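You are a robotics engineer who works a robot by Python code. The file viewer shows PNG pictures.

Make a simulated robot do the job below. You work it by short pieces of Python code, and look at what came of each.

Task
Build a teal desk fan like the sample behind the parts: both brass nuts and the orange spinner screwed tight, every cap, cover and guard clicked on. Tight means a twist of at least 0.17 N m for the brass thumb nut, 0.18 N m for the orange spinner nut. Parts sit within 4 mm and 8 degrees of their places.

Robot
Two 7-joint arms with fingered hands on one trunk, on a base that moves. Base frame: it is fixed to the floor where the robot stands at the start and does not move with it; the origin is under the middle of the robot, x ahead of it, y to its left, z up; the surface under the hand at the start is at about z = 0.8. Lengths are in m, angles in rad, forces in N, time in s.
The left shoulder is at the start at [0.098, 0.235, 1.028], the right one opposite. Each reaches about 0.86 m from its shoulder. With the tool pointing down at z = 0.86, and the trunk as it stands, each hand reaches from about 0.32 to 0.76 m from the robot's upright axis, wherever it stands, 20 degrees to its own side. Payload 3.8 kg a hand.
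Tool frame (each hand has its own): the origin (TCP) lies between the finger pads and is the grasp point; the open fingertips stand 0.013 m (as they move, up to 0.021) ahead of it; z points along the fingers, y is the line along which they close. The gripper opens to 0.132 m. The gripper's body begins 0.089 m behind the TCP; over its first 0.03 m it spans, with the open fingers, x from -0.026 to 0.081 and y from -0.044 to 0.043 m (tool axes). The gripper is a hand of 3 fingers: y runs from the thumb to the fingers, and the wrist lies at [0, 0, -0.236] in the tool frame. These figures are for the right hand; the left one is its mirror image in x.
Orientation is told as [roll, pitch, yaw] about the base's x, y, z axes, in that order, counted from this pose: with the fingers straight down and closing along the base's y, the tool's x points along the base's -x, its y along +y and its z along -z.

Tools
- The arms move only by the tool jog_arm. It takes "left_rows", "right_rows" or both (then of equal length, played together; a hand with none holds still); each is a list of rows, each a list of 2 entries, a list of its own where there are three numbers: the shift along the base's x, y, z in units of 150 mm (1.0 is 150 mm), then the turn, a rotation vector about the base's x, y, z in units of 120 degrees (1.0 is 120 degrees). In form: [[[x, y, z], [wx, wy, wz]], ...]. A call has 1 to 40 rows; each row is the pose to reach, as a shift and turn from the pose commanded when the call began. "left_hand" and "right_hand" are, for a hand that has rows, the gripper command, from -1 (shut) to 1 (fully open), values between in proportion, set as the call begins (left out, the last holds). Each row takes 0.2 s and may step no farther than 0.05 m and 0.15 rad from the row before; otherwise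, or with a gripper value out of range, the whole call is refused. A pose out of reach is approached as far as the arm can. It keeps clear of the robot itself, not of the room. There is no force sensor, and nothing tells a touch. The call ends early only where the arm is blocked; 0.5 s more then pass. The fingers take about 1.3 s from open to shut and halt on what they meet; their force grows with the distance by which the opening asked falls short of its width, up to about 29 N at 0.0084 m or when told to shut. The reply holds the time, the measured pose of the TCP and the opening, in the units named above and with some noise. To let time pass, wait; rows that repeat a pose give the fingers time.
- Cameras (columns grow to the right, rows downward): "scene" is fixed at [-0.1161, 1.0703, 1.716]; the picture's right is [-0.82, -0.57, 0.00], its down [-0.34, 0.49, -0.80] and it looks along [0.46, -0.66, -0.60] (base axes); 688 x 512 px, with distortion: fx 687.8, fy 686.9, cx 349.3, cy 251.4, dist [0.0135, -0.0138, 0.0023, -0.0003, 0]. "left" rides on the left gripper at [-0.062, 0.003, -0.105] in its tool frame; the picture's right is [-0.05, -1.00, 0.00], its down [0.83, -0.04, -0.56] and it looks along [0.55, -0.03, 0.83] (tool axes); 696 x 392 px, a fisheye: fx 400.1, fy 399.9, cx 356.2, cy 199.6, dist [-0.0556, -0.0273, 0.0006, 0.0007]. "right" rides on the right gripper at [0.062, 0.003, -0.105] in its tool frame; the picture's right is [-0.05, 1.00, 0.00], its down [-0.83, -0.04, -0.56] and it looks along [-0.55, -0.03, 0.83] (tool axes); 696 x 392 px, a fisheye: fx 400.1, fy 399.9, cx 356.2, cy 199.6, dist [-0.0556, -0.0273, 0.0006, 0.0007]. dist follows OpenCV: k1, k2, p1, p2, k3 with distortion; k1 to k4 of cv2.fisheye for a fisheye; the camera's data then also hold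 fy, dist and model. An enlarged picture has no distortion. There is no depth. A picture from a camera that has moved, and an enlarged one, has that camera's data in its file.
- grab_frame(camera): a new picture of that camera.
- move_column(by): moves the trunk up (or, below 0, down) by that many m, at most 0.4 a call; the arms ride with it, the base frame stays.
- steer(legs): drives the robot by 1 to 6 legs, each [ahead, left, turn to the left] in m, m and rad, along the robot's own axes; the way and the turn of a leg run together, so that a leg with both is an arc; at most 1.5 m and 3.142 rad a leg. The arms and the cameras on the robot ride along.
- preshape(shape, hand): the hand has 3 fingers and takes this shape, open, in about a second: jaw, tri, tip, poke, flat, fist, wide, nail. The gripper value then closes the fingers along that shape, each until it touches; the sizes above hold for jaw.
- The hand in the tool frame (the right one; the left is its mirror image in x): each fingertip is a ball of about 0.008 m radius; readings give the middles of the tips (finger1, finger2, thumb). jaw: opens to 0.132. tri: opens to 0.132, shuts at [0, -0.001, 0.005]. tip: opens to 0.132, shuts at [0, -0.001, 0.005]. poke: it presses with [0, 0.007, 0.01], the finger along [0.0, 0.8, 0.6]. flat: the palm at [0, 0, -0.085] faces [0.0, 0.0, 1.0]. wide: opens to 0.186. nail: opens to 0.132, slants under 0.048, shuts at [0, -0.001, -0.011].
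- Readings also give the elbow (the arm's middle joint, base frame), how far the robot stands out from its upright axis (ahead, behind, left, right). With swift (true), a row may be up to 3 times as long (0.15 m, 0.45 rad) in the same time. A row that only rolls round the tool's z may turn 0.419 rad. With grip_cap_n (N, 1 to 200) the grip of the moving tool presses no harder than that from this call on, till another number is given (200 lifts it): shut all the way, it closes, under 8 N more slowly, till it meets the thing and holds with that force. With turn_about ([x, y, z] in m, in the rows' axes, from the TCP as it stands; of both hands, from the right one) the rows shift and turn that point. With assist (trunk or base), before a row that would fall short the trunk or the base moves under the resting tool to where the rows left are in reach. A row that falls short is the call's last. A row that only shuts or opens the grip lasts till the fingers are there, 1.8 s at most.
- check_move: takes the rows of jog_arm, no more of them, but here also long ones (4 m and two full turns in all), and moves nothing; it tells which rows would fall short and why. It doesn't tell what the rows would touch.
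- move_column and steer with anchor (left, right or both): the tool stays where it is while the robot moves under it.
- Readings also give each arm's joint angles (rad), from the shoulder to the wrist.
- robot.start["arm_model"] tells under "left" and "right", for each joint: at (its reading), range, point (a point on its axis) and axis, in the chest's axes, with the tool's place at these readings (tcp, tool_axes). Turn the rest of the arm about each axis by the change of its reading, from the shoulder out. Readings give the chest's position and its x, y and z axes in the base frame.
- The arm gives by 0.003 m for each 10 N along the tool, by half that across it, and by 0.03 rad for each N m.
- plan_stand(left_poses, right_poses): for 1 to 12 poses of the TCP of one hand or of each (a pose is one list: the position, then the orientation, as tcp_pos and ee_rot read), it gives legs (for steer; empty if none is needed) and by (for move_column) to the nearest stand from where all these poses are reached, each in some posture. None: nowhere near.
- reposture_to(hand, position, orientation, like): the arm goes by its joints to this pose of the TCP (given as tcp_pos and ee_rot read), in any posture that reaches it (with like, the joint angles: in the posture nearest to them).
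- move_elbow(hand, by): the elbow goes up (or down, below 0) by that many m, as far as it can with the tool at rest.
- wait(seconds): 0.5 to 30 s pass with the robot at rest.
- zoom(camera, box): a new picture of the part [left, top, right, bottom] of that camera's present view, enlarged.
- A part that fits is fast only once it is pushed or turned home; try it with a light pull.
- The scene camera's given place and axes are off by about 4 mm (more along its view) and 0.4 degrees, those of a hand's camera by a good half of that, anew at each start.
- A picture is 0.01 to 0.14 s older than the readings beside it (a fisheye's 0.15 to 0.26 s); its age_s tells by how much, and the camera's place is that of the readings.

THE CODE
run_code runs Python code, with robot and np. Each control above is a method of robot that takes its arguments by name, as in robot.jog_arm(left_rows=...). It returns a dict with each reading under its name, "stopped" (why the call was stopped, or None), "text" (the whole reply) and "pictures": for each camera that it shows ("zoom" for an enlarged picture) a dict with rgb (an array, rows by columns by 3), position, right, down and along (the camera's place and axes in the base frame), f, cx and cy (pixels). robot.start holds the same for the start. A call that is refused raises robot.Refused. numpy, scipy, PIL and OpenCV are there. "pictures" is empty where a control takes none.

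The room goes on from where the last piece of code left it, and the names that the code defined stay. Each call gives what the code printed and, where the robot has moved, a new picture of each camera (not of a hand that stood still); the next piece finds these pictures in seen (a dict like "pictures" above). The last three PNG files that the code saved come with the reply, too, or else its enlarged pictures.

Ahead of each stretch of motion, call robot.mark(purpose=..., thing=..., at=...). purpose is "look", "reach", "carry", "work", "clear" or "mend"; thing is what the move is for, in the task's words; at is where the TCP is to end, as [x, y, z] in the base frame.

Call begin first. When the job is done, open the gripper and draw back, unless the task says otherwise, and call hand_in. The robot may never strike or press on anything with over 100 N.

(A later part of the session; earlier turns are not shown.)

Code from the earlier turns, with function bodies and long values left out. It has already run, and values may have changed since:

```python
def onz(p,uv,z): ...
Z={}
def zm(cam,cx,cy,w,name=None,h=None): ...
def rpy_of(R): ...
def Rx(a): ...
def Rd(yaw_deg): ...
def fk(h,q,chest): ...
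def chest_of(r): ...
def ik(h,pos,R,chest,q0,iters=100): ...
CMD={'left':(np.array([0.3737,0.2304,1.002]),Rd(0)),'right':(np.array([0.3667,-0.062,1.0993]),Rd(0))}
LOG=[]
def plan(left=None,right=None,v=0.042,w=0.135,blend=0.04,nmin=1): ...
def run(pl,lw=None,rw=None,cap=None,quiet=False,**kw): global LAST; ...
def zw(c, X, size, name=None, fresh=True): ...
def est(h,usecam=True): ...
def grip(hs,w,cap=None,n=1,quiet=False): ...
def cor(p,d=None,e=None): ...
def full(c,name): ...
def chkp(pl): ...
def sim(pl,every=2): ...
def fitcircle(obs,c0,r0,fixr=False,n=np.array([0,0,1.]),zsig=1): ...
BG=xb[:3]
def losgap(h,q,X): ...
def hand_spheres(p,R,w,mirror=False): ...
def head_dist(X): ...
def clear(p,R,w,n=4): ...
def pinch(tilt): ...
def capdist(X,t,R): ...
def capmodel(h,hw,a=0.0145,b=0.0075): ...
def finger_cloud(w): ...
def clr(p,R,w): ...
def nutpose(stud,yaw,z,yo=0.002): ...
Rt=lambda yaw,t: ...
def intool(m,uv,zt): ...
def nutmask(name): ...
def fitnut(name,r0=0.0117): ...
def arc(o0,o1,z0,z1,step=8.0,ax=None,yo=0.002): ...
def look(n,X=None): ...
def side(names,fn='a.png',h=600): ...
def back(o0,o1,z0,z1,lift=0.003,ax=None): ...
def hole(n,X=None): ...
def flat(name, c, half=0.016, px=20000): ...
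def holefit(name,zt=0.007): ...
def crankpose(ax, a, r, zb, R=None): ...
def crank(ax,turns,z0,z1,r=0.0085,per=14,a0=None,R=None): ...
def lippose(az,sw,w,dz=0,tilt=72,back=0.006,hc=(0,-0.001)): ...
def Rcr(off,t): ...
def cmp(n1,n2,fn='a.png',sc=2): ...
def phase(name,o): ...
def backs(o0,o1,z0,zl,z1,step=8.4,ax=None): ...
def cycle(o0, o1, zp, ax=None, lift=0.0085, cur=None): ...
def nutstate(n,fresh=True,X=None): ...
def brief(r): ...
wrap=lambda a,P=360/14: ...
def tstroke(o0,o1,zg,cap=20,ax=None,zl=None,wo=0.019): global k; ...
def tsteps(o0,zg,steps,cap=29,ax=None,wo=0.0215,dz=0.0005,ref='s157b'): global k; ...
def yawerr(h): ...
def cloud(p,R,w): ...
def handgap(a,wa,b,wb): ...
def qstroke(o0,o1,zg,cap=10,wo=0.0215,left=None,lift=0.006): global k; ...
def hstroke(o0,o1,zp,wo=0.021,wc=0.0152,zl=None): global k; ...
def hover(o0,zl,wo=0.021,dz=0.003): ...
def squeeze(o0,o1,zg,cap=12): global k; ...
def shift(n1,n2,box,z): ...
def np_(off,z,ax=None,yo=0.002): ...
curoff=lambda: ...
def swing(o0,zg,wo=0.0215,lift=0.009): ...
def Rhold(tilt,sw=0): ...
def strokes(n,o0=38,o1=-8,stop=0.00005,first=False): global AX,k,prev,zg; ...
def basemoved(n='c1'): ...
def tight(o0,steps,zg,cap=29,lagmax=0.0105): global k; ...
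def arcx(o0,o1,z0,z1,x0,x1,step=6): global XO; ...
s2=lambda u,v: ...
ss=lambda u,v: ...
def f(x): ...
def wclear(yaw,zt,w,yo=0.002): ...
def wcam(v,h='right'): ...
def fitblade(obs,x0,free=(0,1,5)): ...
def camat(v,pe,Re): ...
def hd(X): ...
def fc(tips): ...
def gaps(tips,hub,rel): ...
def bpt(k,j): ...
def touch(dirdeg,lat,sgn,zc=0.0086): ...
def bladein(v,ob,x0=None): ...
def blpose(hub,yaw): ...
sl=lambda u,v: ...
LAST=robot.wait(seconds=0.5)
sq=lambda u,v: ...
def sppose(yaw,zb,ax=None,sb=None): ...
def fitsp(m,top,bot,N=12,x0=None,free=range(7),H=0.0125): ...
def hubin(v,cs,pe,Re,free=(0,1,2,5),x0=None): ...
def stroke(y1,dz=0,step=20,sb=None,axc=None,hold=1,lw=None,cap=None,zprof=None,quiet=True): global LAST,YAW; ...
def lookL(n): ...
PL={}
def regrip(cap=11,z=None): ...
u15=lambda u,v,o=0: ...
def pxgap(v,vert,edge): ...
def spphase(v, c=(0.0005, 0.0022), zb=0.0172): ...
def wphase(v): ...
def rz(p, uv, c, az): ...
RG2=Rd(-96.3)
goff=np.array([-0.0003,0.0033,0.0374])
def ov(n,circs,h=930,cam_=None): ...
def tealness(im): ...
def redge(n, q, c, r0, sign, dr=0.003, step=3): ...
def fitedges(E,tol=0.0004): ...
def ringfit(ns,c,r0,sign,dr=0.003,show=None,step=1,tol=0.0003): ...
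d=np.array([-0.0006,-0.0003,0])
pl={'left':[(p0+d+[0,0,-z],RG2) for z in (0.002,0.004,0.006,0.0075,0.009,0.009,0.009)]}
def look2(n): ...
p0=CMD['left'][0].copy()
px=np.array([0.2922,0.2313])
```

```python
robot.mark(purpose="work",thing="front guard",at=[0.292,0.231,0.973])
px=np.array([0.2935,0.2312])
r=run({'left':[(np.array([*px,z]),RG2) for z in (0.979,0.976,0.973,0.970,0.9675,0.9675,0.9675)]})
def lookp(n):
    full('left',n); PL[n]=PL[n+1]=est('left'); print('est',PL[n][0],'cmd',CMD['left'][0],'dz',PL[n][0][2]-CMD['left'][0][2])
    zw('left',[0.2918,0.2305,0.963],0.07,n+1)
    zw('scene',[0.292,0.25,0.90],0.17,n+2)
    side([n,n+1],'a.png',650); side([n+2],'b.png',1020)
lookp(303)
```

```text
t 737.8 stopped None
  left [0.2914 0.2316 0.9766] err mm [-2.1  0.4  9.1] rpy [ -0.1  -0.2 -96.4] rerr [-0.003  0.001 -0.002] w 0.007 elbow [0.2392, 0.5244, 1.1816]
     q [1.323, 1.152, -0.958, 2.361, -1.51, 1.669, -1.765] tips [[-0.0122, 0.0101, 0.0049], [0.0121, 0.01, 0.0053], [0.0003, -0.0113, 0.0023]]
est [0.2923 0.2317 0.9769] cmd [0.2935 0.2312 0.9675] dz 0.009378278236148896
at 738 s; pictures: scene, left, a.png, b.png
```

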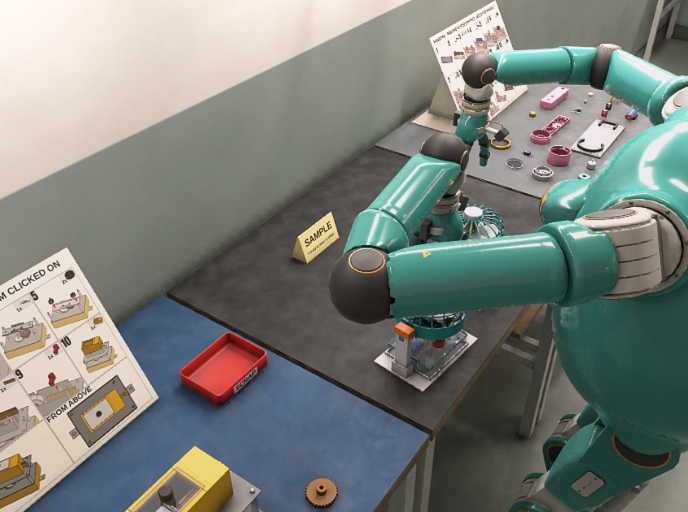

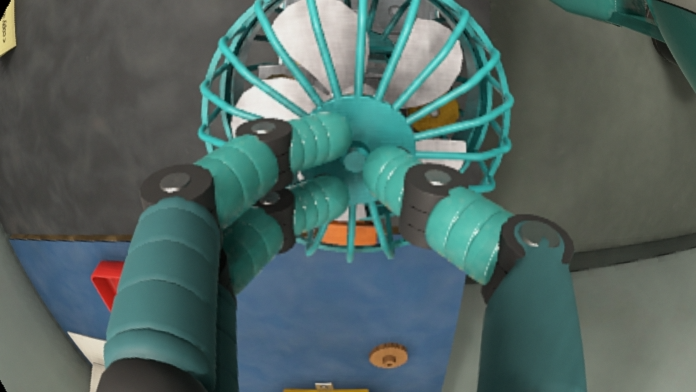

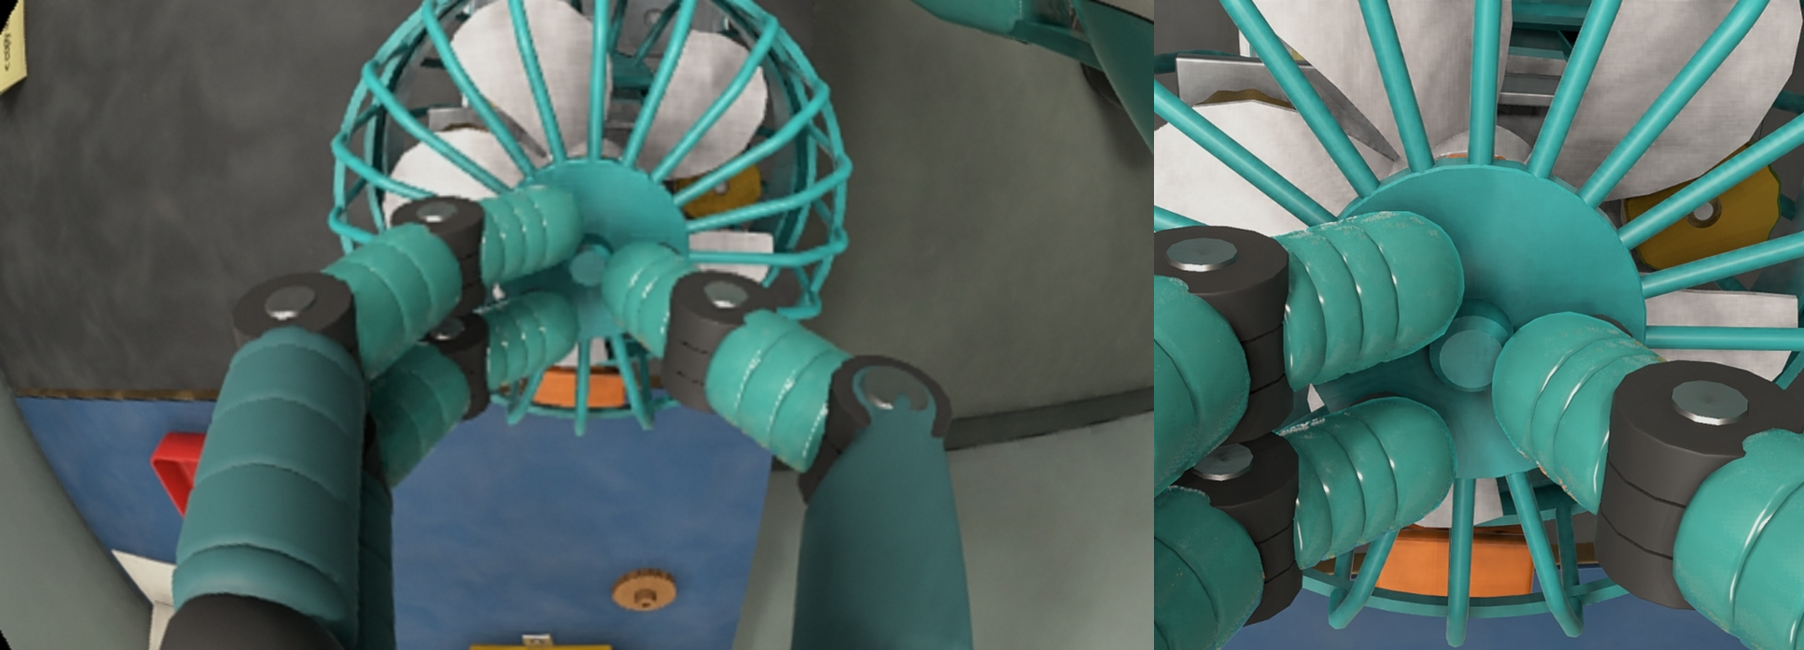

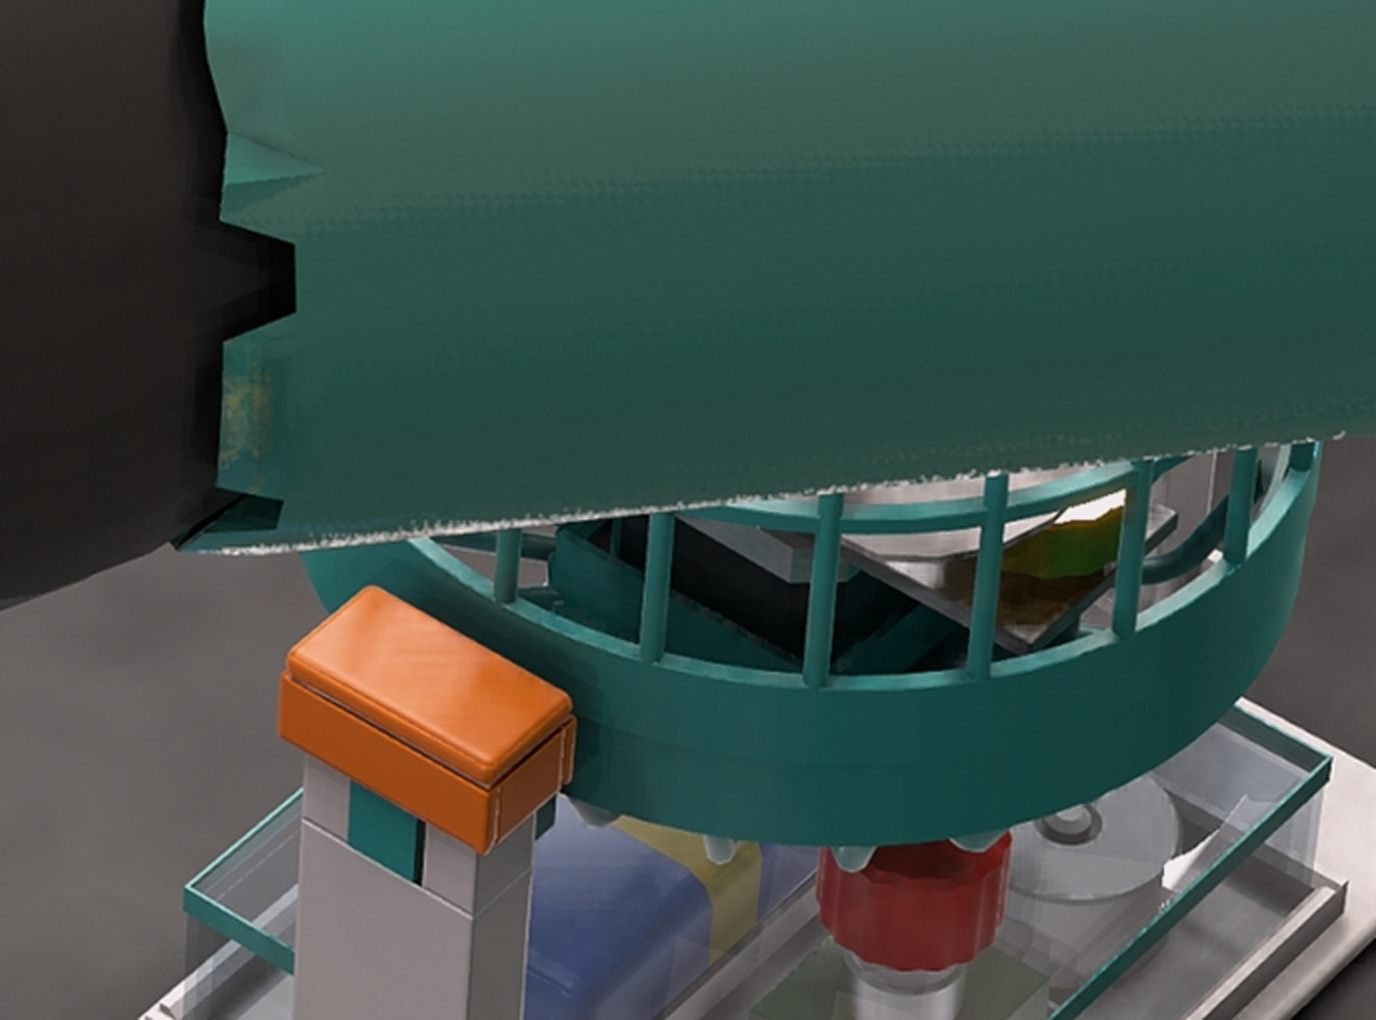

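```python
r=run({'left':[(np.array([*px,z]),RG2) for z in (0.9655,0.9640,0.9640)]})
robot.mark(purpose="clear",thing="front guard",at=[0.292,0.231,0.99])
r=run({'left':[(np.array([*px,z]),RG2) for z in (0.969,0.976,0.983,0.988,0.988)]})
lookp(306)
```

```text
t 738.6 stopped None
  left [0.2915 0.2312 0.9768] err mm [-2.   0.  12.8] rpy [ -0.1  -0.2 -96.4] rerr [-0.003  0.001 -0.002] w 0.0057 elbow [0.2406, 0.526, 1.1819]
     q [1.323, 1.148, -0.958, 2.36, -1.511, 1.67, -1.765] tips [[-0.0122, 0.0101, 0.0049], [0.0121, 0.01, 0.0053], [0.0006, -0.0108, 0.0045]]
t 740.2 stopped None
  left [0.2924 0.23   0.9902] err mm [-1.1 -1.2  2.2] rpy [ -0.2  -0.1 -96.4] rerr [-0.002  0.003 -0.002] w 0.0061 elbow [0.2409, 0.527, 1.1877]
     q [1.353, 1.15, -0.937, 2.358, -1.468, 1.689, -1.751] tips [[-0.0119, 0.0104, 0.0051], [0.0121, 0.0113, 0.006], [0.0005, -0.0119, 0.0047]]
est [0.2921 0.23   0.99  ] cmd [0.2935 0.2312 0.988 ] dz 0.002034396409608785
at 740 s; pictures: scene, left, a.png, b.png
```

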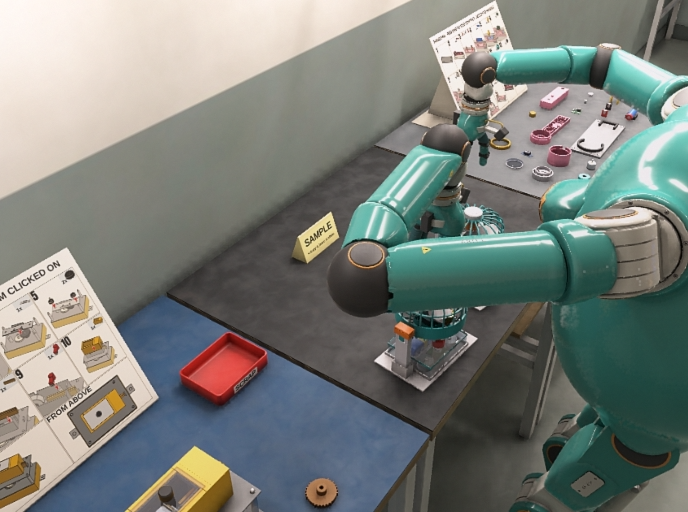

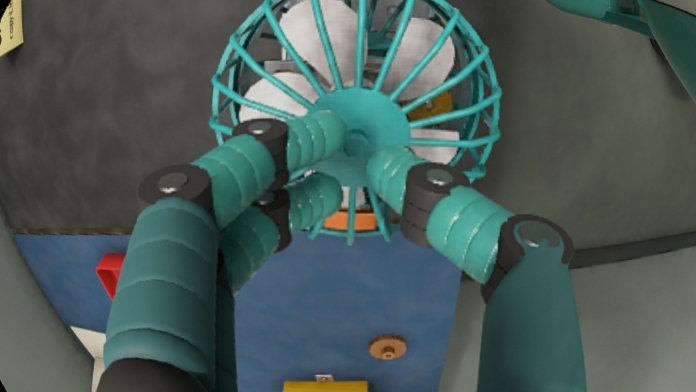

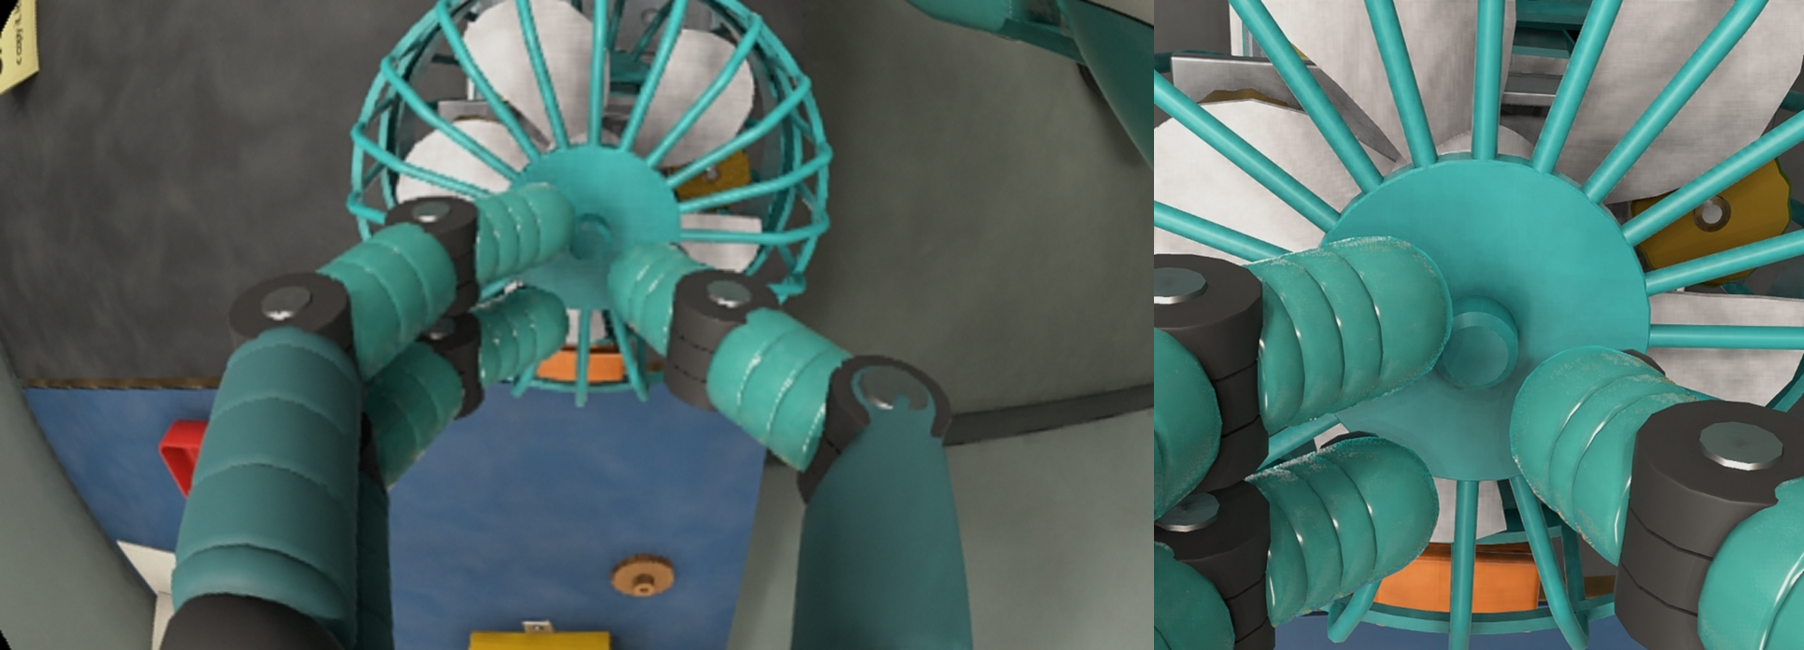

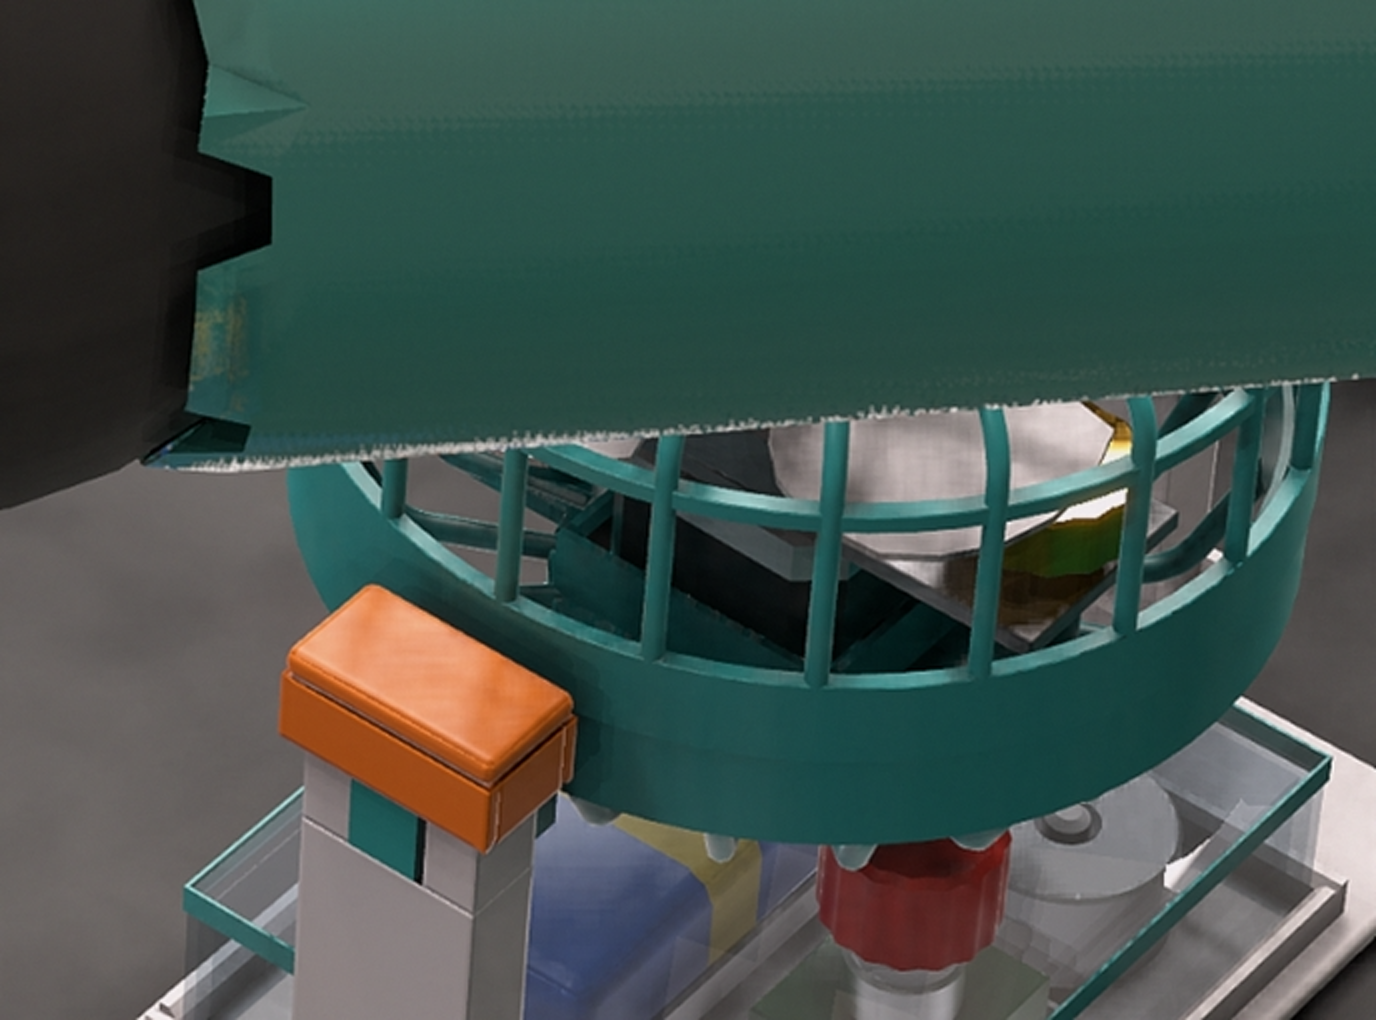

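```python
zw('scene',[0.266,-0.2118,0.805],0.09,309); zw('scene',[0.329,0.0,0.97],0.11,310)
side([309,310],'a.png',680)
print([k for k in Z.keys() if isinstance(k,str)][-120:])
print(BG, LAST['right_joint angles'])
```

```text
['l216f', 'r216', 'n217h', 'n218h', 'n219', 'n220', 'n221', 'n222', 'n223h', 'n224h', 'n225h', 'n225i', 'n226', 'n227', 'n228', 's230bl', 's230sp', 's231', 's231bl', 's231sa', 's232bl', 's233sa', 's233me', 'l234', 'l235', 'r235', 'r236', 'r237', 'r238', 'r239', 'r240', 's240', 'r241', 's241', 'r242', 'r243', 's243', 'r244', 's244', 'r245', 'l246', 'l246s', 's246', 'l247', 'r247', 'l248', 'r248', 'r248c', 'l249', 'r249c', 'l250', 'r250', 'l251', 'r251', 'r252sp', 's252sp', 'r252fg', 's252fg', 'l253', 'r253', 'l254', 's254', 'l255', 's255', 'l256', 's256', 'l257', 'l258', 's258', 'l258c', 'l259', 'l259c', 'l260', 'l260c', 'l261', 'l261c', 'l262', 'l262c', 'l263', 'l263c', 'l264a', 'l264', 'l264c', 'l265', 'l265c', 'l266a', 'l266', 'l266c', 'l267', 'l267c', 's267', 'l268a', 'l268', 'l268c', 'l269', 'l269c', 'l270', 'l270c', 'l271', 'l271c', 'l272a', 'l272c', 'l272', 'l273c', 'l274', 'l274c', 's274', 'l275', 'l275c', 'l276', 'l276c', 'l277', 's277', 'l278', 's278', 'l279', 's279', 'l280', 's280', 'g_before']
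[ 0.266  -0.2118  0.8097] [1.258, 1.105, -0.948, 1.866, 1.503, -1.67, -0.475]
at 740 s; pictures: a.png
```

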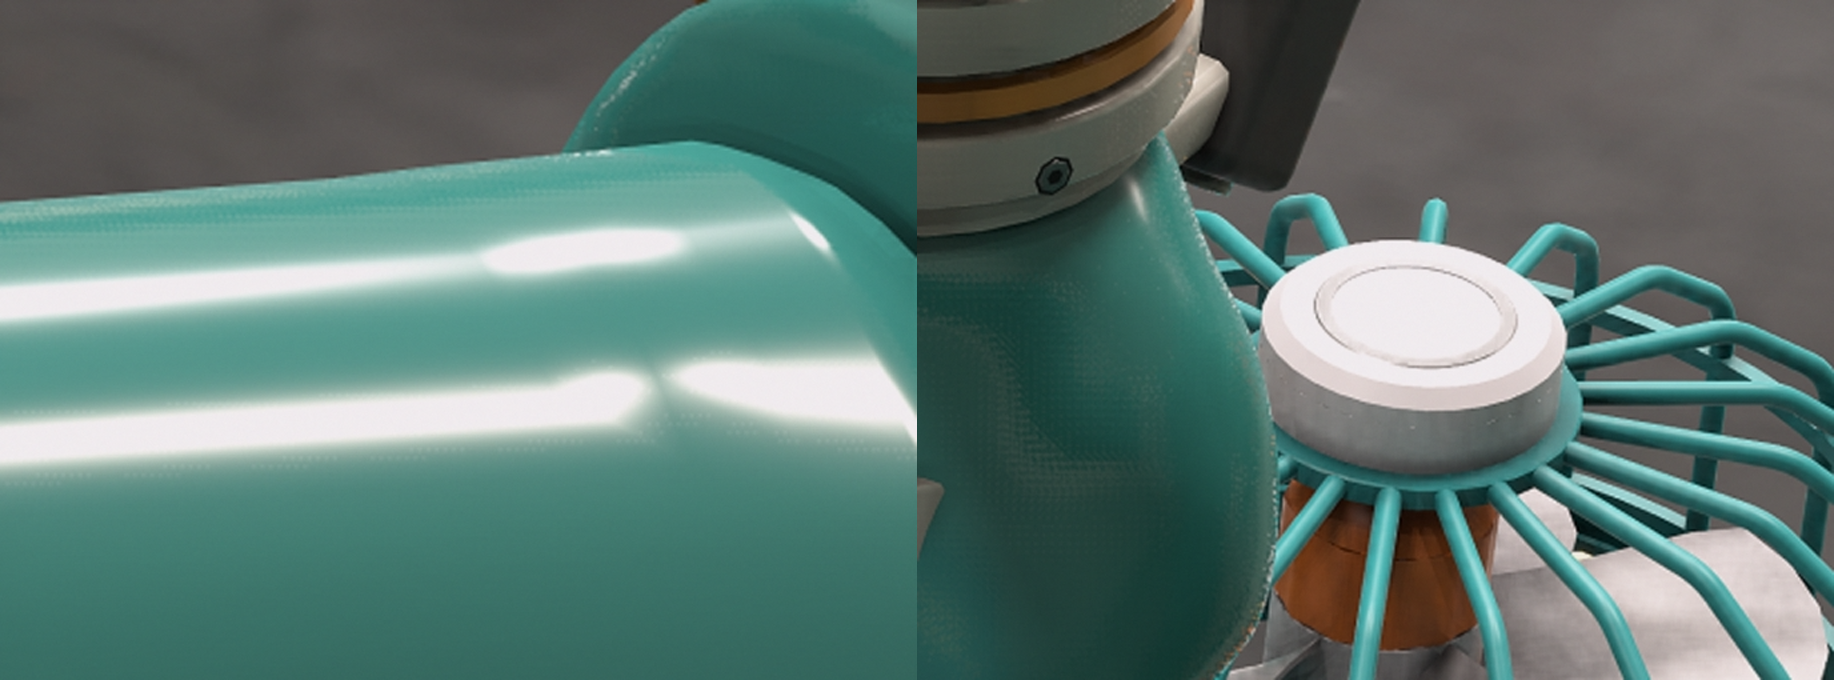

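```python
SC=np.array([-0.1161,1.0703,1.716])
def raygap(h,q,X):
    t,R,pts,_=fk(h,q,chest_of(LAST)); P=np.vstack([np.linspace(pts[1],pts[3],20),np.linspace(pts[3],pts[5],20),np.linspace(pts[5],t,20)])
    d=(X-SC)/np.linalg.norm(X-SC); v=P-SC; return np.linalg.norm(v-np.outer(v@d,d),axis=1).min(),pts[3]
def endq(h,wp):
    pl=plan(**{h:wp}); q=np.array(LAST[h+'_joint angles']); em=0
    for p,R in pl[h]:
        q,e=ik(h,p,R,chest_of(LAST),q); em=max(em,e)
    return q,em,len(pl[h])
X=np.array([0.292,0.23,0.965])
for pos,yaw in [((0.36,0.48,0.99),-96.3),((0.36,0.48,0.96),-40),((0.36,0.48,0.96),0),((0.45,0.45,0.99),-96.3),((0.52,0.42,0.96),-96.3),((0.52,0.42,0.96),-60),((0.25,0.55,0.96),-60),((0.2,0.6,0.93),-30),((0.1,0.6,0.93),-20),((0.56,0.36,0.93),-96),((0.36,0.48,0.96),80)]:
    q,em,n=endq('left',[(np.array([0.30,0.26,1.01]),RG2),(np.array(pos),Rd(yaw))]); g,el=raygap('left',q,X); print(pos,yaw,'gap %.3f'%g,np.round(el,2),'e %.4f'%em,n,np.round(q,2))
```

```text
(0.36, 0.48, 0.99) -96.3 gap 0.031 [0.09 0.61 1.24] e 0.0002 9 [ 1.03  1.71 -0.84  1.94 -1.39  1.49 -2.72]
(0.36, 0.48, 0.96) -40 gap 0.039 [0.09 0.61 1.24] e 0.0002 11 [ 1.01  1.7  -0.91  1.95 -1.44  1.42 -1.73]
(0.36, 0.48, 0.96) 0 gap 0.037 [0.09 0.61 1.24] e 0.0002 16 [ 1.03  1.7  -0.94  1.95 -1.43  1.41 -1.03]
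(0.45, 0.45, 0.99) -96.3 gap 0.022 [0.18 0.57 1.2 ] e 0.0002 9 [ 1.21  1.39 -0.9   1.63 -1.53  1.65 -2.73]
(0.52, 0.42, 0.96) -96.3 gap 0.004 [0.24 0.52 1.18] e 0.0002 10 [ 1.31  1.14 -0.98  1.33 -1.63  1.64 -2.8 ]
(0.52, 0.42, 0.96) -60 gap 0.005 [0.24 0.52 1.18] e 0.0002 10 [ 1.32  1.14 -0.99  1.33 -1.63  1.64 -2.16]
(0.25, 0.55, 0.96) -60 gap 0.006 [-0.01  0.58  1.33] e 0.0002 11 [ 0.83  2.16 -1.06  2.13 -1.24  1.06 -2.38]
(0.2, 0.6, 0.93) -30 gap 0.039 [-0.03  0.57  1.35] e 0.0002 12 [ 0.77  2.27 -1.26  2.1  -1.19  0.86 -2.1 ]
(0.1, 0.6, 0.93) -20 gap 0.074 [-0.04  0.51  1.42] e 0.0018 14 [ 0.46  2.53 -1.37  2.27 -0.92  0.51 -2.33]
(0.56, 0.36, 0.93) -96 gap 0.028 [0.28 0.47 1.16] e 0.0002 10 [ 1.38  0.93 -1.04  1.14 -1.69  1.6  -2.77]
(0.36, 0.48, 0.96) 80 gap 0.035 [0.09 0.6  1.24] e 0.0002 26 [ 1.07  1.71 -0.99  1.95 -1.43  1.4   0.36]
at 740 s; pictures: none, as the robot has not moved
```

```python
last=None
for L,c in LOG:
    p=np.array(L['left_tcp_pos'])
    if p[1]>0.29 and (last is None or np.linalg.norm(p-last)>0.03):
        t,R,pts,_=fk('left',np.array(L['left_joint angles']),chest_of(L)); P=np.vstack([np.linspace(pts[1],pts[3],20),np.linspace(pts[3],pts[5],20),np.linspace(pts[5],t,20)])
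        d=(X-SC)/np.linalg.norm(X-SC); v=P-SC
        print(round(L.get('time',0),0) if 'time' in L else '',np.round(p,2),np.round(np.degrees(L['left_ee_rot'])),np.round(pts[1],2),np.round(pts[3],2),'gap %.3f'%np.linalg.norm(v-np.outer(v@d,d),axis=1).min(),np.round(L['left_joint angles'],2)); last=p
```

```text
[0.44 0.43 0.93] [ -0.  -9. -35.] [0.1  0.24 1.02] [0.12 0.54 1.12] gap 0.070 [ 1.86  2.03 -1.12  1.92 -1.18  1.52 -1.78]
 [0.55 0.34 0.85] [ 0.  0. 28.] [0.03 0.24 1.19] [0.29 0.44 1.2 ] gap 0.071 [ 1.52  1.07 -1.64  1.24 -1.37  1.18 -0.64]
 [0.55 0.34 0.82] [ 0.  0. 28.] [0.03 0.24 1.19] [0.29 0.43 1.17] gap 0.063 [ 1.46  1.02 -1.65  1.2  -1.39  1.13 -0.64]
 [0.47 0.39 0.93] [ 0. -0. 40.] [0.03 0.24 1.19] [0.21 0.5  1.25] gap 0.054 [ 1.61  1.43 -1.64  1.64 -1.37  1.25 -0.37]
 [0.45 0.45 0.93] [ 0.  0. 40.] [0.01 0.3  1.19] [0.19 0.56 1.25] gap 0.018 [ 1.61  1.43 -1.64  1.64 -1.37  1.25 -0.37]
 [0.36 0.48 0.96] [-0.  0. 80.] [0.01 0.3  1.19] [0.09 0.6  1.28] gap 0.010 [ 1.68  1.76 -1.68  1.96 -1.37  1.28  0.33]
 [0.31 0.31 0.93] [ 0.  0. 76.] [0.01 0.3  1.19] [0.18 0.56 1.27] gap 0.025 [ 1.69  1.46 -1.66  2.33 -1.55  1.21  0.96]
 [0.36 0.48 0.96] [-0. -0. 80.] [0.01 0.29 1.19] [0.1  0.6  1.28] gap 0.009 [ 1.64  1.74 -1.65  1.97 -1.39  1.28  0.34]
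 [0.31 0.31 0.86] [-0. 68. 80.] [0.01 0.3  1.18] [0.15 0.59 1.17] gap 0.059 [ 1.09  1.44 -1.68  1.62 -0.12  1.12 -0.74]
 [0.25 0.32 0.97] [-0. 72. 94.] [-0.02  0.3   1.18] [-0.04  0.62  1.14] gap 0.060 [-0.34  1.46  0.06  2.06 -0.44  1.03 -0.21]
 [0.46 0.34 0.85] [ -0.   0. 104.] [0.01 0.3  1.18] [0.22 0.53 1.1 ] gap 0.046 [ 1.04  1.05 -0.9   1.66 -1.82  1.54  0.99]
 [0.46 0.34 0.82] [ -0.   0. 104.] [0.01 0.3  1.18] [0.22 0.52 1.09] gap 0.051 [ 1.01  1.01 -0.93  1.61 -1.87  1.49  0.98]
at 740 s; pictures: none, as the robot has not moved
```

```python
res=[]
for x in (0.25,0.33,0.42,0.5,0.6):
  for y in (0.25,0.42,0.5,0.58):
    for z in (0.88,0.96,1.08):
        if x<0.48 and y<0.3: continue
        yaw=-96.3+np.degrees(np.arctan2(y-0.295,x-0.01)+0.23)
        q,em,n=endq('left',[(np.array([0.292+(x-0.292)*0.4,0.23+(y-0.23)*0.4,max(1.01,z)]),Rd(-96.3+(yaw+96.3)*.4)),(np.array([x,y,z]),Rd(yaw))]); g,el=raygap('left',q,X)
        res.append((round(g,3),x,y,z,round(yaw),n,np.round(el,2).tolist(),round(em,4)))
for r_ in sorted(res,reverse=True)[:22]: print(r_)
```

```text
(np.float64(0.13), 0.6, 0.25, 1.08, -87, 10, [0.33, 0.35, 1.25], np.float64(0.0002))
(np.float64(0.112), 0.6, 0.5, 1.08, -64, 13, [0.31, 0.41, 1.26], np.float64(0.012))
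(np.float64(0.108), 0.6, 0.58, 1.08, -57, 14, [0.3, 0.42, 1.26], np.float64(0.0382))
(np.float64(0.105), 0.6, 0.42, 1.08, -71, 12, [0.31, 0.41, 1.25], np.float64(0.0002))
(np.float64(0.088), 0.6, 0.25, 0.96, -87, 10, [0.33, 0.37, 1.18], np.float64(0.0001))
(np.float64(0.081), 0.6, 0.5, 0.96, -64, 12, [0.32, 0.4, 1.19], np.float64(0.0007))
(np.float64(0.077), 0.5, 0.25, 1.08, -88, 8, [0.29, 0.45, 1.23], np.float64(0.0002))
(np.float64(0.076), 0.6, 0.58, 0.96, -57, 14, [0.31, 0.41, 1.2], np.float64(0.0267))
(np.float64(0.068), 0.6, 0.25, 0.88, -87, 11, [0.32, 0.36, 1.14], np.float64(0.0001))
(np.float64(0.065), 0.6, 0.5, 0.88, -64, 13, [0.32, 0.39, 1.15], np.float64(0.0054))
(np.float64(0.065), 0.42, 0.58, 0.88, -48, 12, [0.13, 0.6, 1.18], np.float64(0.0))
(np.float64(0.065), 0.33, 0.58, 0.88, -41, 12, [0.06, 0.61, 1.24], np.float64(0.0))
(np.float64(0.064), 0.25, 0.5, 1.08, -43, 10, [-0.04, 0.58, 1.34], np.float64(0.0002))
(np.float64(0.061), 0.33, 0.5, 0.88, -50, 10, [0.08, 0.61, 1.23], np.float64(0.0))
(np.float64(0.06), 0.42, 0.5, 0.88, -57, 11, [0.14, 0.59, 1.18], np.float64(0.0002))
(np.float64(0.06), 0.33, 0.42, 0.88, -62, 8, [0.11, 0.6, 1.2], np.float64(0.0))
(np.float64(0.057), 0.6, 0.42, 0.96, -71, 11, [0.3, 0.44, 1.18], np.float64(0.0))
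(np.float64(0.051), 0.42, 0.58, 0.96, -48, 11, [0.12, 0.6, 1.21], np.float64(0.0))
(np.float64(0.051), 0.25, 0.58, 0.88, -33, 12, [0.01, 0.6, 1.3], np.float64(0.0))
(np.float64(0.05), 0.42, 0.42, 0.88, -66, 9, [0.17, 0.58, 1.16], np.float64(0.0))
(np.float64(0.045), 0.42, 0.5, 0.96, -57, 10, [0.14, 0.59, 1.21], np.float64(0.0002))
(np.float64(0.045), 0.25, 0.42, 1.08, -56, 8, [0.01, 0.6, 1.31], np.float64(0.0001))
at 740 s; pictures: none, as the robot has not moved
```

```python
Xb=np.array([0.284,0.246,0.9615])
for pos,yaw,t in [((0.33,0.47,0.87),-60,0),((0.35,0.50,0.87),-60,0),((0.35,0.47,0.88),-60,15),((0.35,0.47,0.89),-60,25),((0.35,0.47,0.92),-70,30)]:
    Rn=Rx(np.radians(-t))@Rd(yaw)
    q,em,n=endq('left',[(np.array([0.30,0.27,1.01]),RG2),(np.array([0.33,0.40,0.99]),Rx(np.radians(-t*.6))@Rd(-96.3+(yaw+96.3)*.6)),(np.array(pos),Rn)]); g,el=raygap('left',q,Xb); print(pos,yaw,t,'gap %.3f'%g,np.round(el,2),'e %.4f'%em,n,np.round(q,2),np.round(Rn[:,2],2))
sc=cor(Z[284],e=np.zeros(6))
for uv in [(181,374),(229,333),(268,354),(222,398)]: print(onz(sc,uv,0.825))
plR=plan(right=[(np.array([0.33,-0.20,0.90]),Rd(-5)),(np.array([0.268,-0.2108,0.865]),Rd(-5)),(np.array([0.268,-0.2108,0.845]),Rd(-5))],v=0.035,blend=0.02)
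sim(plR,1)
```

```text
(0.33, 0.47, 0.87) -60 0 gap 0.057 [0.09 0.61 1.21] e 0.0002 10 [ 0.84  1.66 -0.99  2.04 -1.61  1.21 -1.99] [ 0.  0. -1.]
(0.35, 0.5, 0.87) -60 0 gap 0.063 [0.09 0.61 1.21] e 0.0002 11 [ 0.84  1.65 -0.99  1.91 -1.57  1.22 -2.11] [ 0.  0. -1.]
(0.35, 0.47, 0.88) -60 15 gap 0.066 [0.08 0.61 1.21] e 0.0002 10 [ 0.77  1.67 -0.93  1.84 -1.26  1.12 -2.33] [ 0.   -0.26 -0.97]
(0.35, 0.47, 0.89) -60 25 gap 0.071 [0.08 0.61 1.21] e 0.0002 10 [ 0.72  1.69 -0.91  1.73 -1.01  1.11 -2.55] [ 0.   -0.42 -0.91]
(0.35, 0.47, 0.92) -70 30 gap 0.065 [0.07 0.61 1.22] e 0.0002 9 [ 0.71  1.72 -0.86  1.69 -0.87  1.17 -2.81] [ 0.   -0.5  -0.87]
[0.6073 0.5485 0.825 ]
[0.6094 0.4234 0.825 ]
[0.5132 0.4242 0.825 ]
[0.5098 0.5481 0.825 ]
0  r [ 0.423 -0.172  0.946] el [ 0.24 -0.41  1.16] e0 gap 0.34
1  r [ 0.401 -0.179  0.935] el [ 0.22 -0.42  1.16] e0 gap 0.34
2  r [ 0.371 -0.188  0.921] el [ 0.2  -0.44  1.15] e0 gap 0.35
3  r [ 0.342 -0.196  0.906] el [ 0.18 -0.45  1.15] e0 gap 0.36
4  r [ 0.312 -0.203  0.89 ] el [ 0.17 -0.46  1.15] e0 gap 0.36
5  r [ 0.283 -0.208  0.873] el [ 0.15 -0.47  1.15] e0 gap 0.37
6  r [ 0.269 -0.211  0.853] el [ 0.14 -0.47  1.15] e0 gap 0.37
7  r [ 0.268 -0.211  0.845] el [ 0.14 -0.47  1.14] e0 gap 0.37
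{'right': [0.85, 1.39, -1.01, 2.39, 1.25, -1.4, -0.27]}
at 740 s; pictures: none, as the robot has not moved
```

```python
robot.mark(purpose="reach",thing="white badge",at=[0.266,-0.2118,0.814])
RBg=Rd(-5)
pl=plan(left=[(np.array([0.296,0.245,1.012]),RG2),(np.array([0.33,0.39,1.0]),Rd(-76)),(np.array([0.35,0.49,0.885]),Rd(-62))],
        right=[(np.array([0.33,-0.20,0.90]),RBg),(np.array([0.268,-0.2108,0.865]),RBg),(np.array([0.268,-0.2108,0.843]),RBg)],v=0.04,blend={'left':0.03,'right':0.02})
for h in pl: pl[h]+=[pl[h][-1]]*2
chkp(pl)
r=run(pl,lw=0.06,rw=0.050)
PR={}
zw('right',BG,0.09,311); PR[311]=est('right'); print(PR[311][0],rpy_of(PR[311][1]))
zw('scene',BG,0.09,312); zw('scene',[0.292,0.23,0.93],0.19,313)
side([311,312],'a.png',780); side([313],'b.png',1020)
```

```text
13 rows: every row is in reach
left fingertips at the last pose, as now bent (base frame): [[0.364, 0.485, 0.882], [0.354, 0.507, 0.88], [0.338, 0.485, 0.882]]
right fingertips at the last pose, as now bent (base frame): [[0.26, -0.145, 0.837], [0.284, -0.147, 0.837], [0.26, -0.279, 0.838]]
t 743.8 stopped None
  left [0.3475 0.4897 0.887 ] err mm [-2.5 -0.3  2. ] rpy [  0.1  -0.2 -62.2] rerr [-0.003 -0.003 -0.003] w 0.0591 elbow [0.0879, 0.6082, 1.2147]
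     q [0.864, 1.672, -0.969, 1.958, -1.545, 1.243, -2.119] tips [[-0.0123, 0.037, 0.0047], [0.0119, 0.0381, 0.0068], [-0.0003, -0.04, 0.004]]
  right [ 0.2641 -0.2125  0.8405] err mm [-3.9 -1.7 -2.5] rpy [ 0.  -0.1 -5.2] rerr [-0.    -0.001 -0.004] w 0.0494 elbow [0.1361, -0.4757, 1.1428]
     q [0.824, 1.391, -0.997, 2.398, 1.234, -1.395, -0.269] tips [[0.0117, 0.0332, 0.0058], [-0.0117, 0.0333, 0.0047], [-0.0002, -0.0339, 0.0039]]
[ 0.2648 -0.2136  0.8412] [-0.0011 -0.0008 -0.0907]
at 744 s; pictures: scene, right, left, a.png, b.png
```

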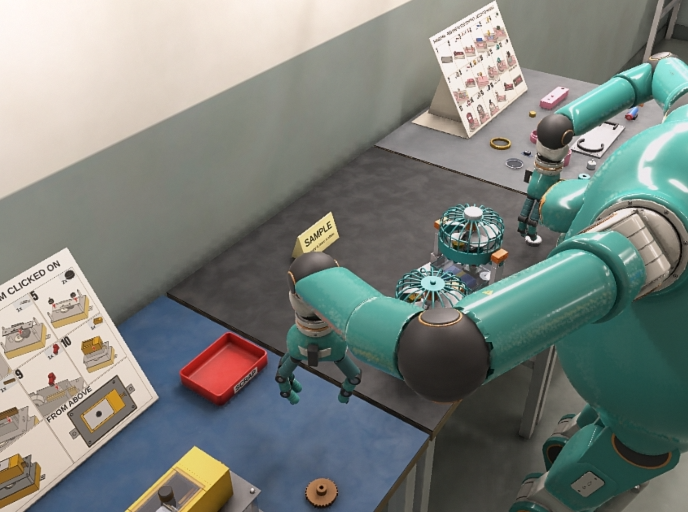

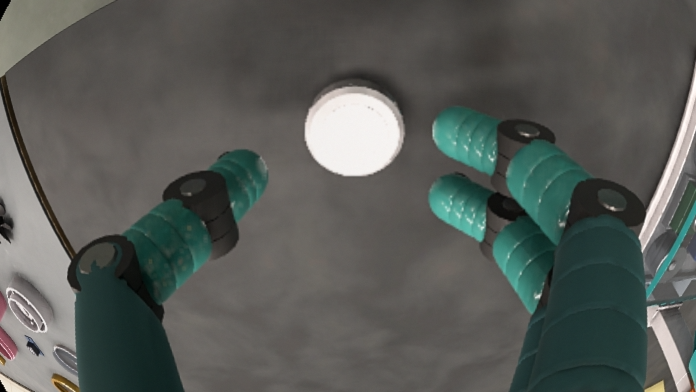

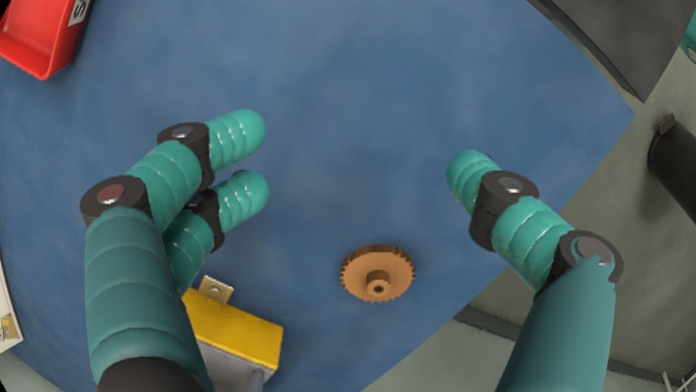

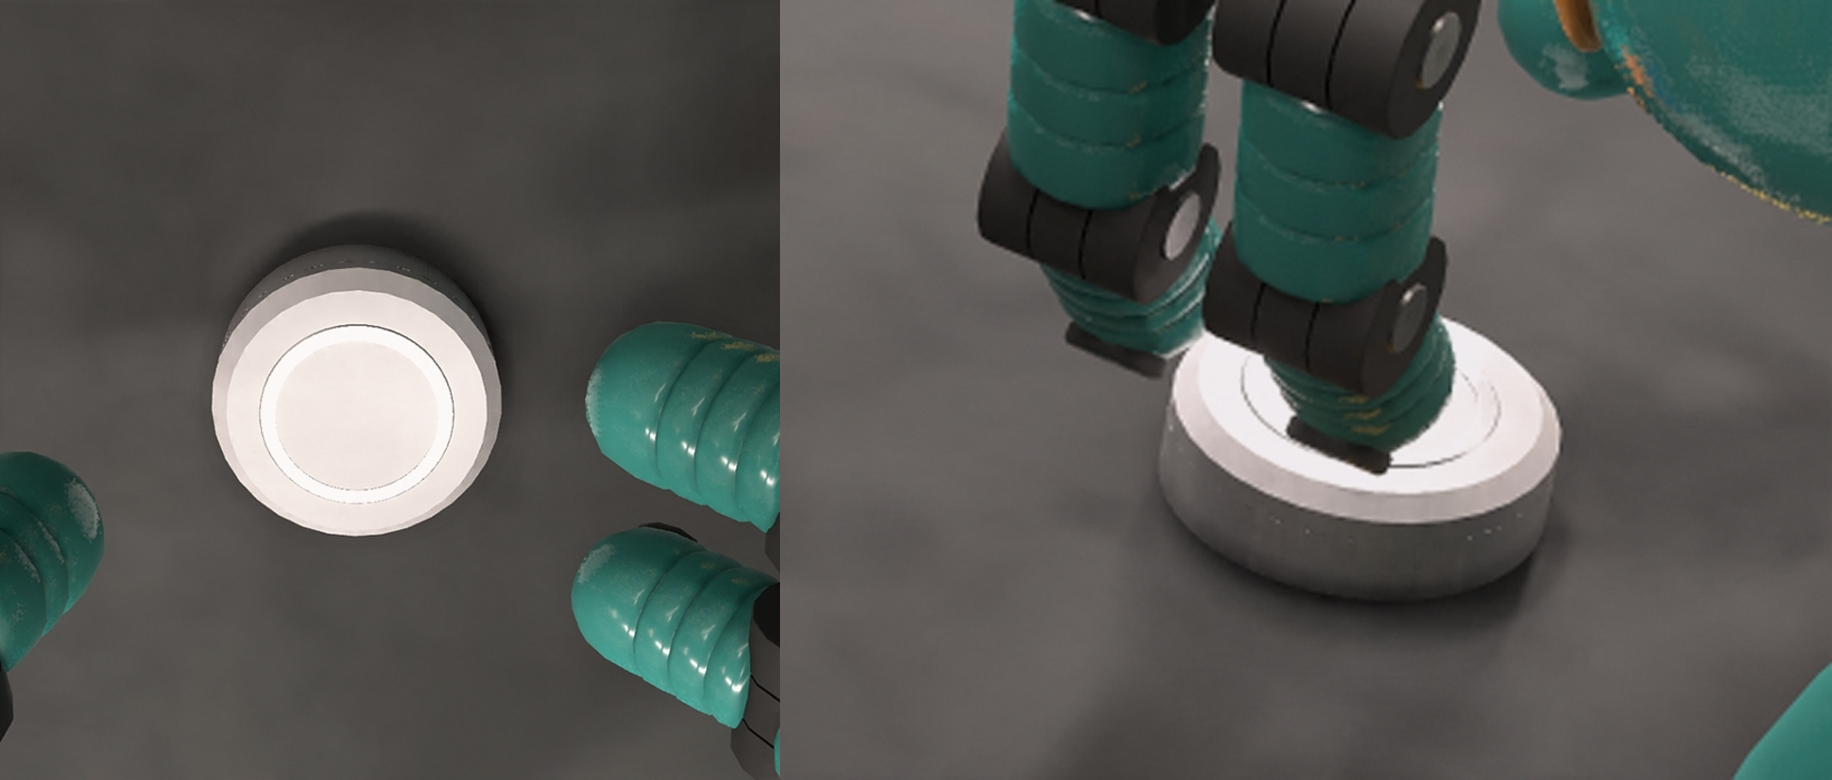

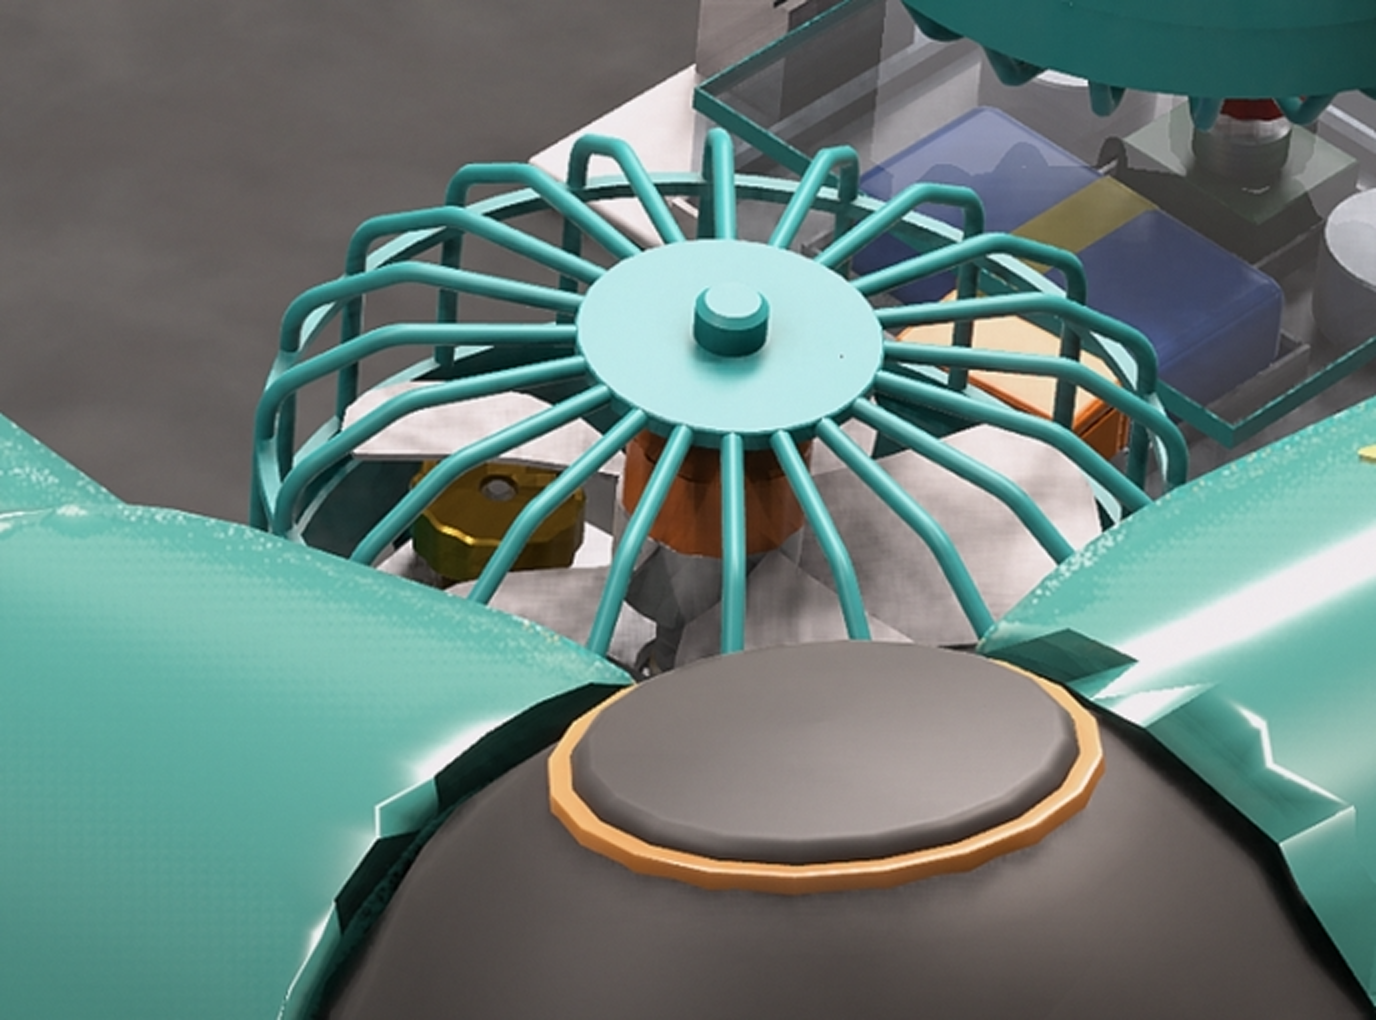

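```python
def dsp(n,h,x0=0):
    s=h/Z[n]['rgb'].shape[0]; return lambda u,v:((u-x0+.5)/s-.5,(v+.5)/s-.5)
d=dsp(311,780); qr=camat(311,*PR[311])
uvr=[d(*p) for p in [(212,405),(219,360),(250,309),(300,277),(357,267),(415,278),(465,311),(493,360),(501,405),(489,460),(457,502),(410,528),(357,536),(300,526),(255,499),(224,458)]]
d=dsp(312,780,780); qs=cor(Z[312],e=np.zeros(6))
uvs=[d(*p) for p in [(1171,400),(1190,447),(1240,487),(1300,511),(1370,523),(1450,519),(1520,492),(1555,458),(1561,430)]]
xb=fitcircle([(qr,uvr)],[0.266,-0.2118,0.8077],0.0183,zsig=1e-5)
xb2=fitcircle([(qr,uvr),(qs,uvs)],[0.266,-0.2118,0.8077],0.0183,zsig=1)
d=dsp(313,1020); qs=cor(Z[313],e=np.zeros(6))
uvd=[d(*p) for p in [(577,335),(598,285),(660,249),(730,239),(800,251),(862,289),(884,338),(862,389),(800,425),(730,435),(660,423),(598,386)]]
xd=fitcircle([(qs,uvd)],[0.292,0.2305,0.9616],0.021,zsig=1e-5)
pe,Re=PR[311]; print('tool',Re.T@(xb[:3]-pe))
```

```text
circle [ 0.2651 -0.2119  0.8077  0.0182] base mm [   4.7 -443.9  807.7] res [-1, -1, 1, 1, 0, 0, 1, -2, -1, 1, 2, 0, -1, 0, 0, 0]
circle [ 0.265  -0.2119  0.8086  0.018 ] base mm [   4.6 -443.8  808.6] res [0, 1, 3, 3, 3, 3, 2, -1, -1, 0, 0, -1, -3, -2, 0, 0, 2, 3, 3, 1, -3, -6, -7, -2, 0]
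circle [0.2923 0.2286 0.9616 0.0211] base mm [  5.7  -2.4 961.6] res [-1, -3, -2, 1, 2, 2, 0, -3, -2, 1, 2, 3]
tool [-0.0002  0.0017  0.0335]
at 744 s; pictures: none, as the robot has not moved
```

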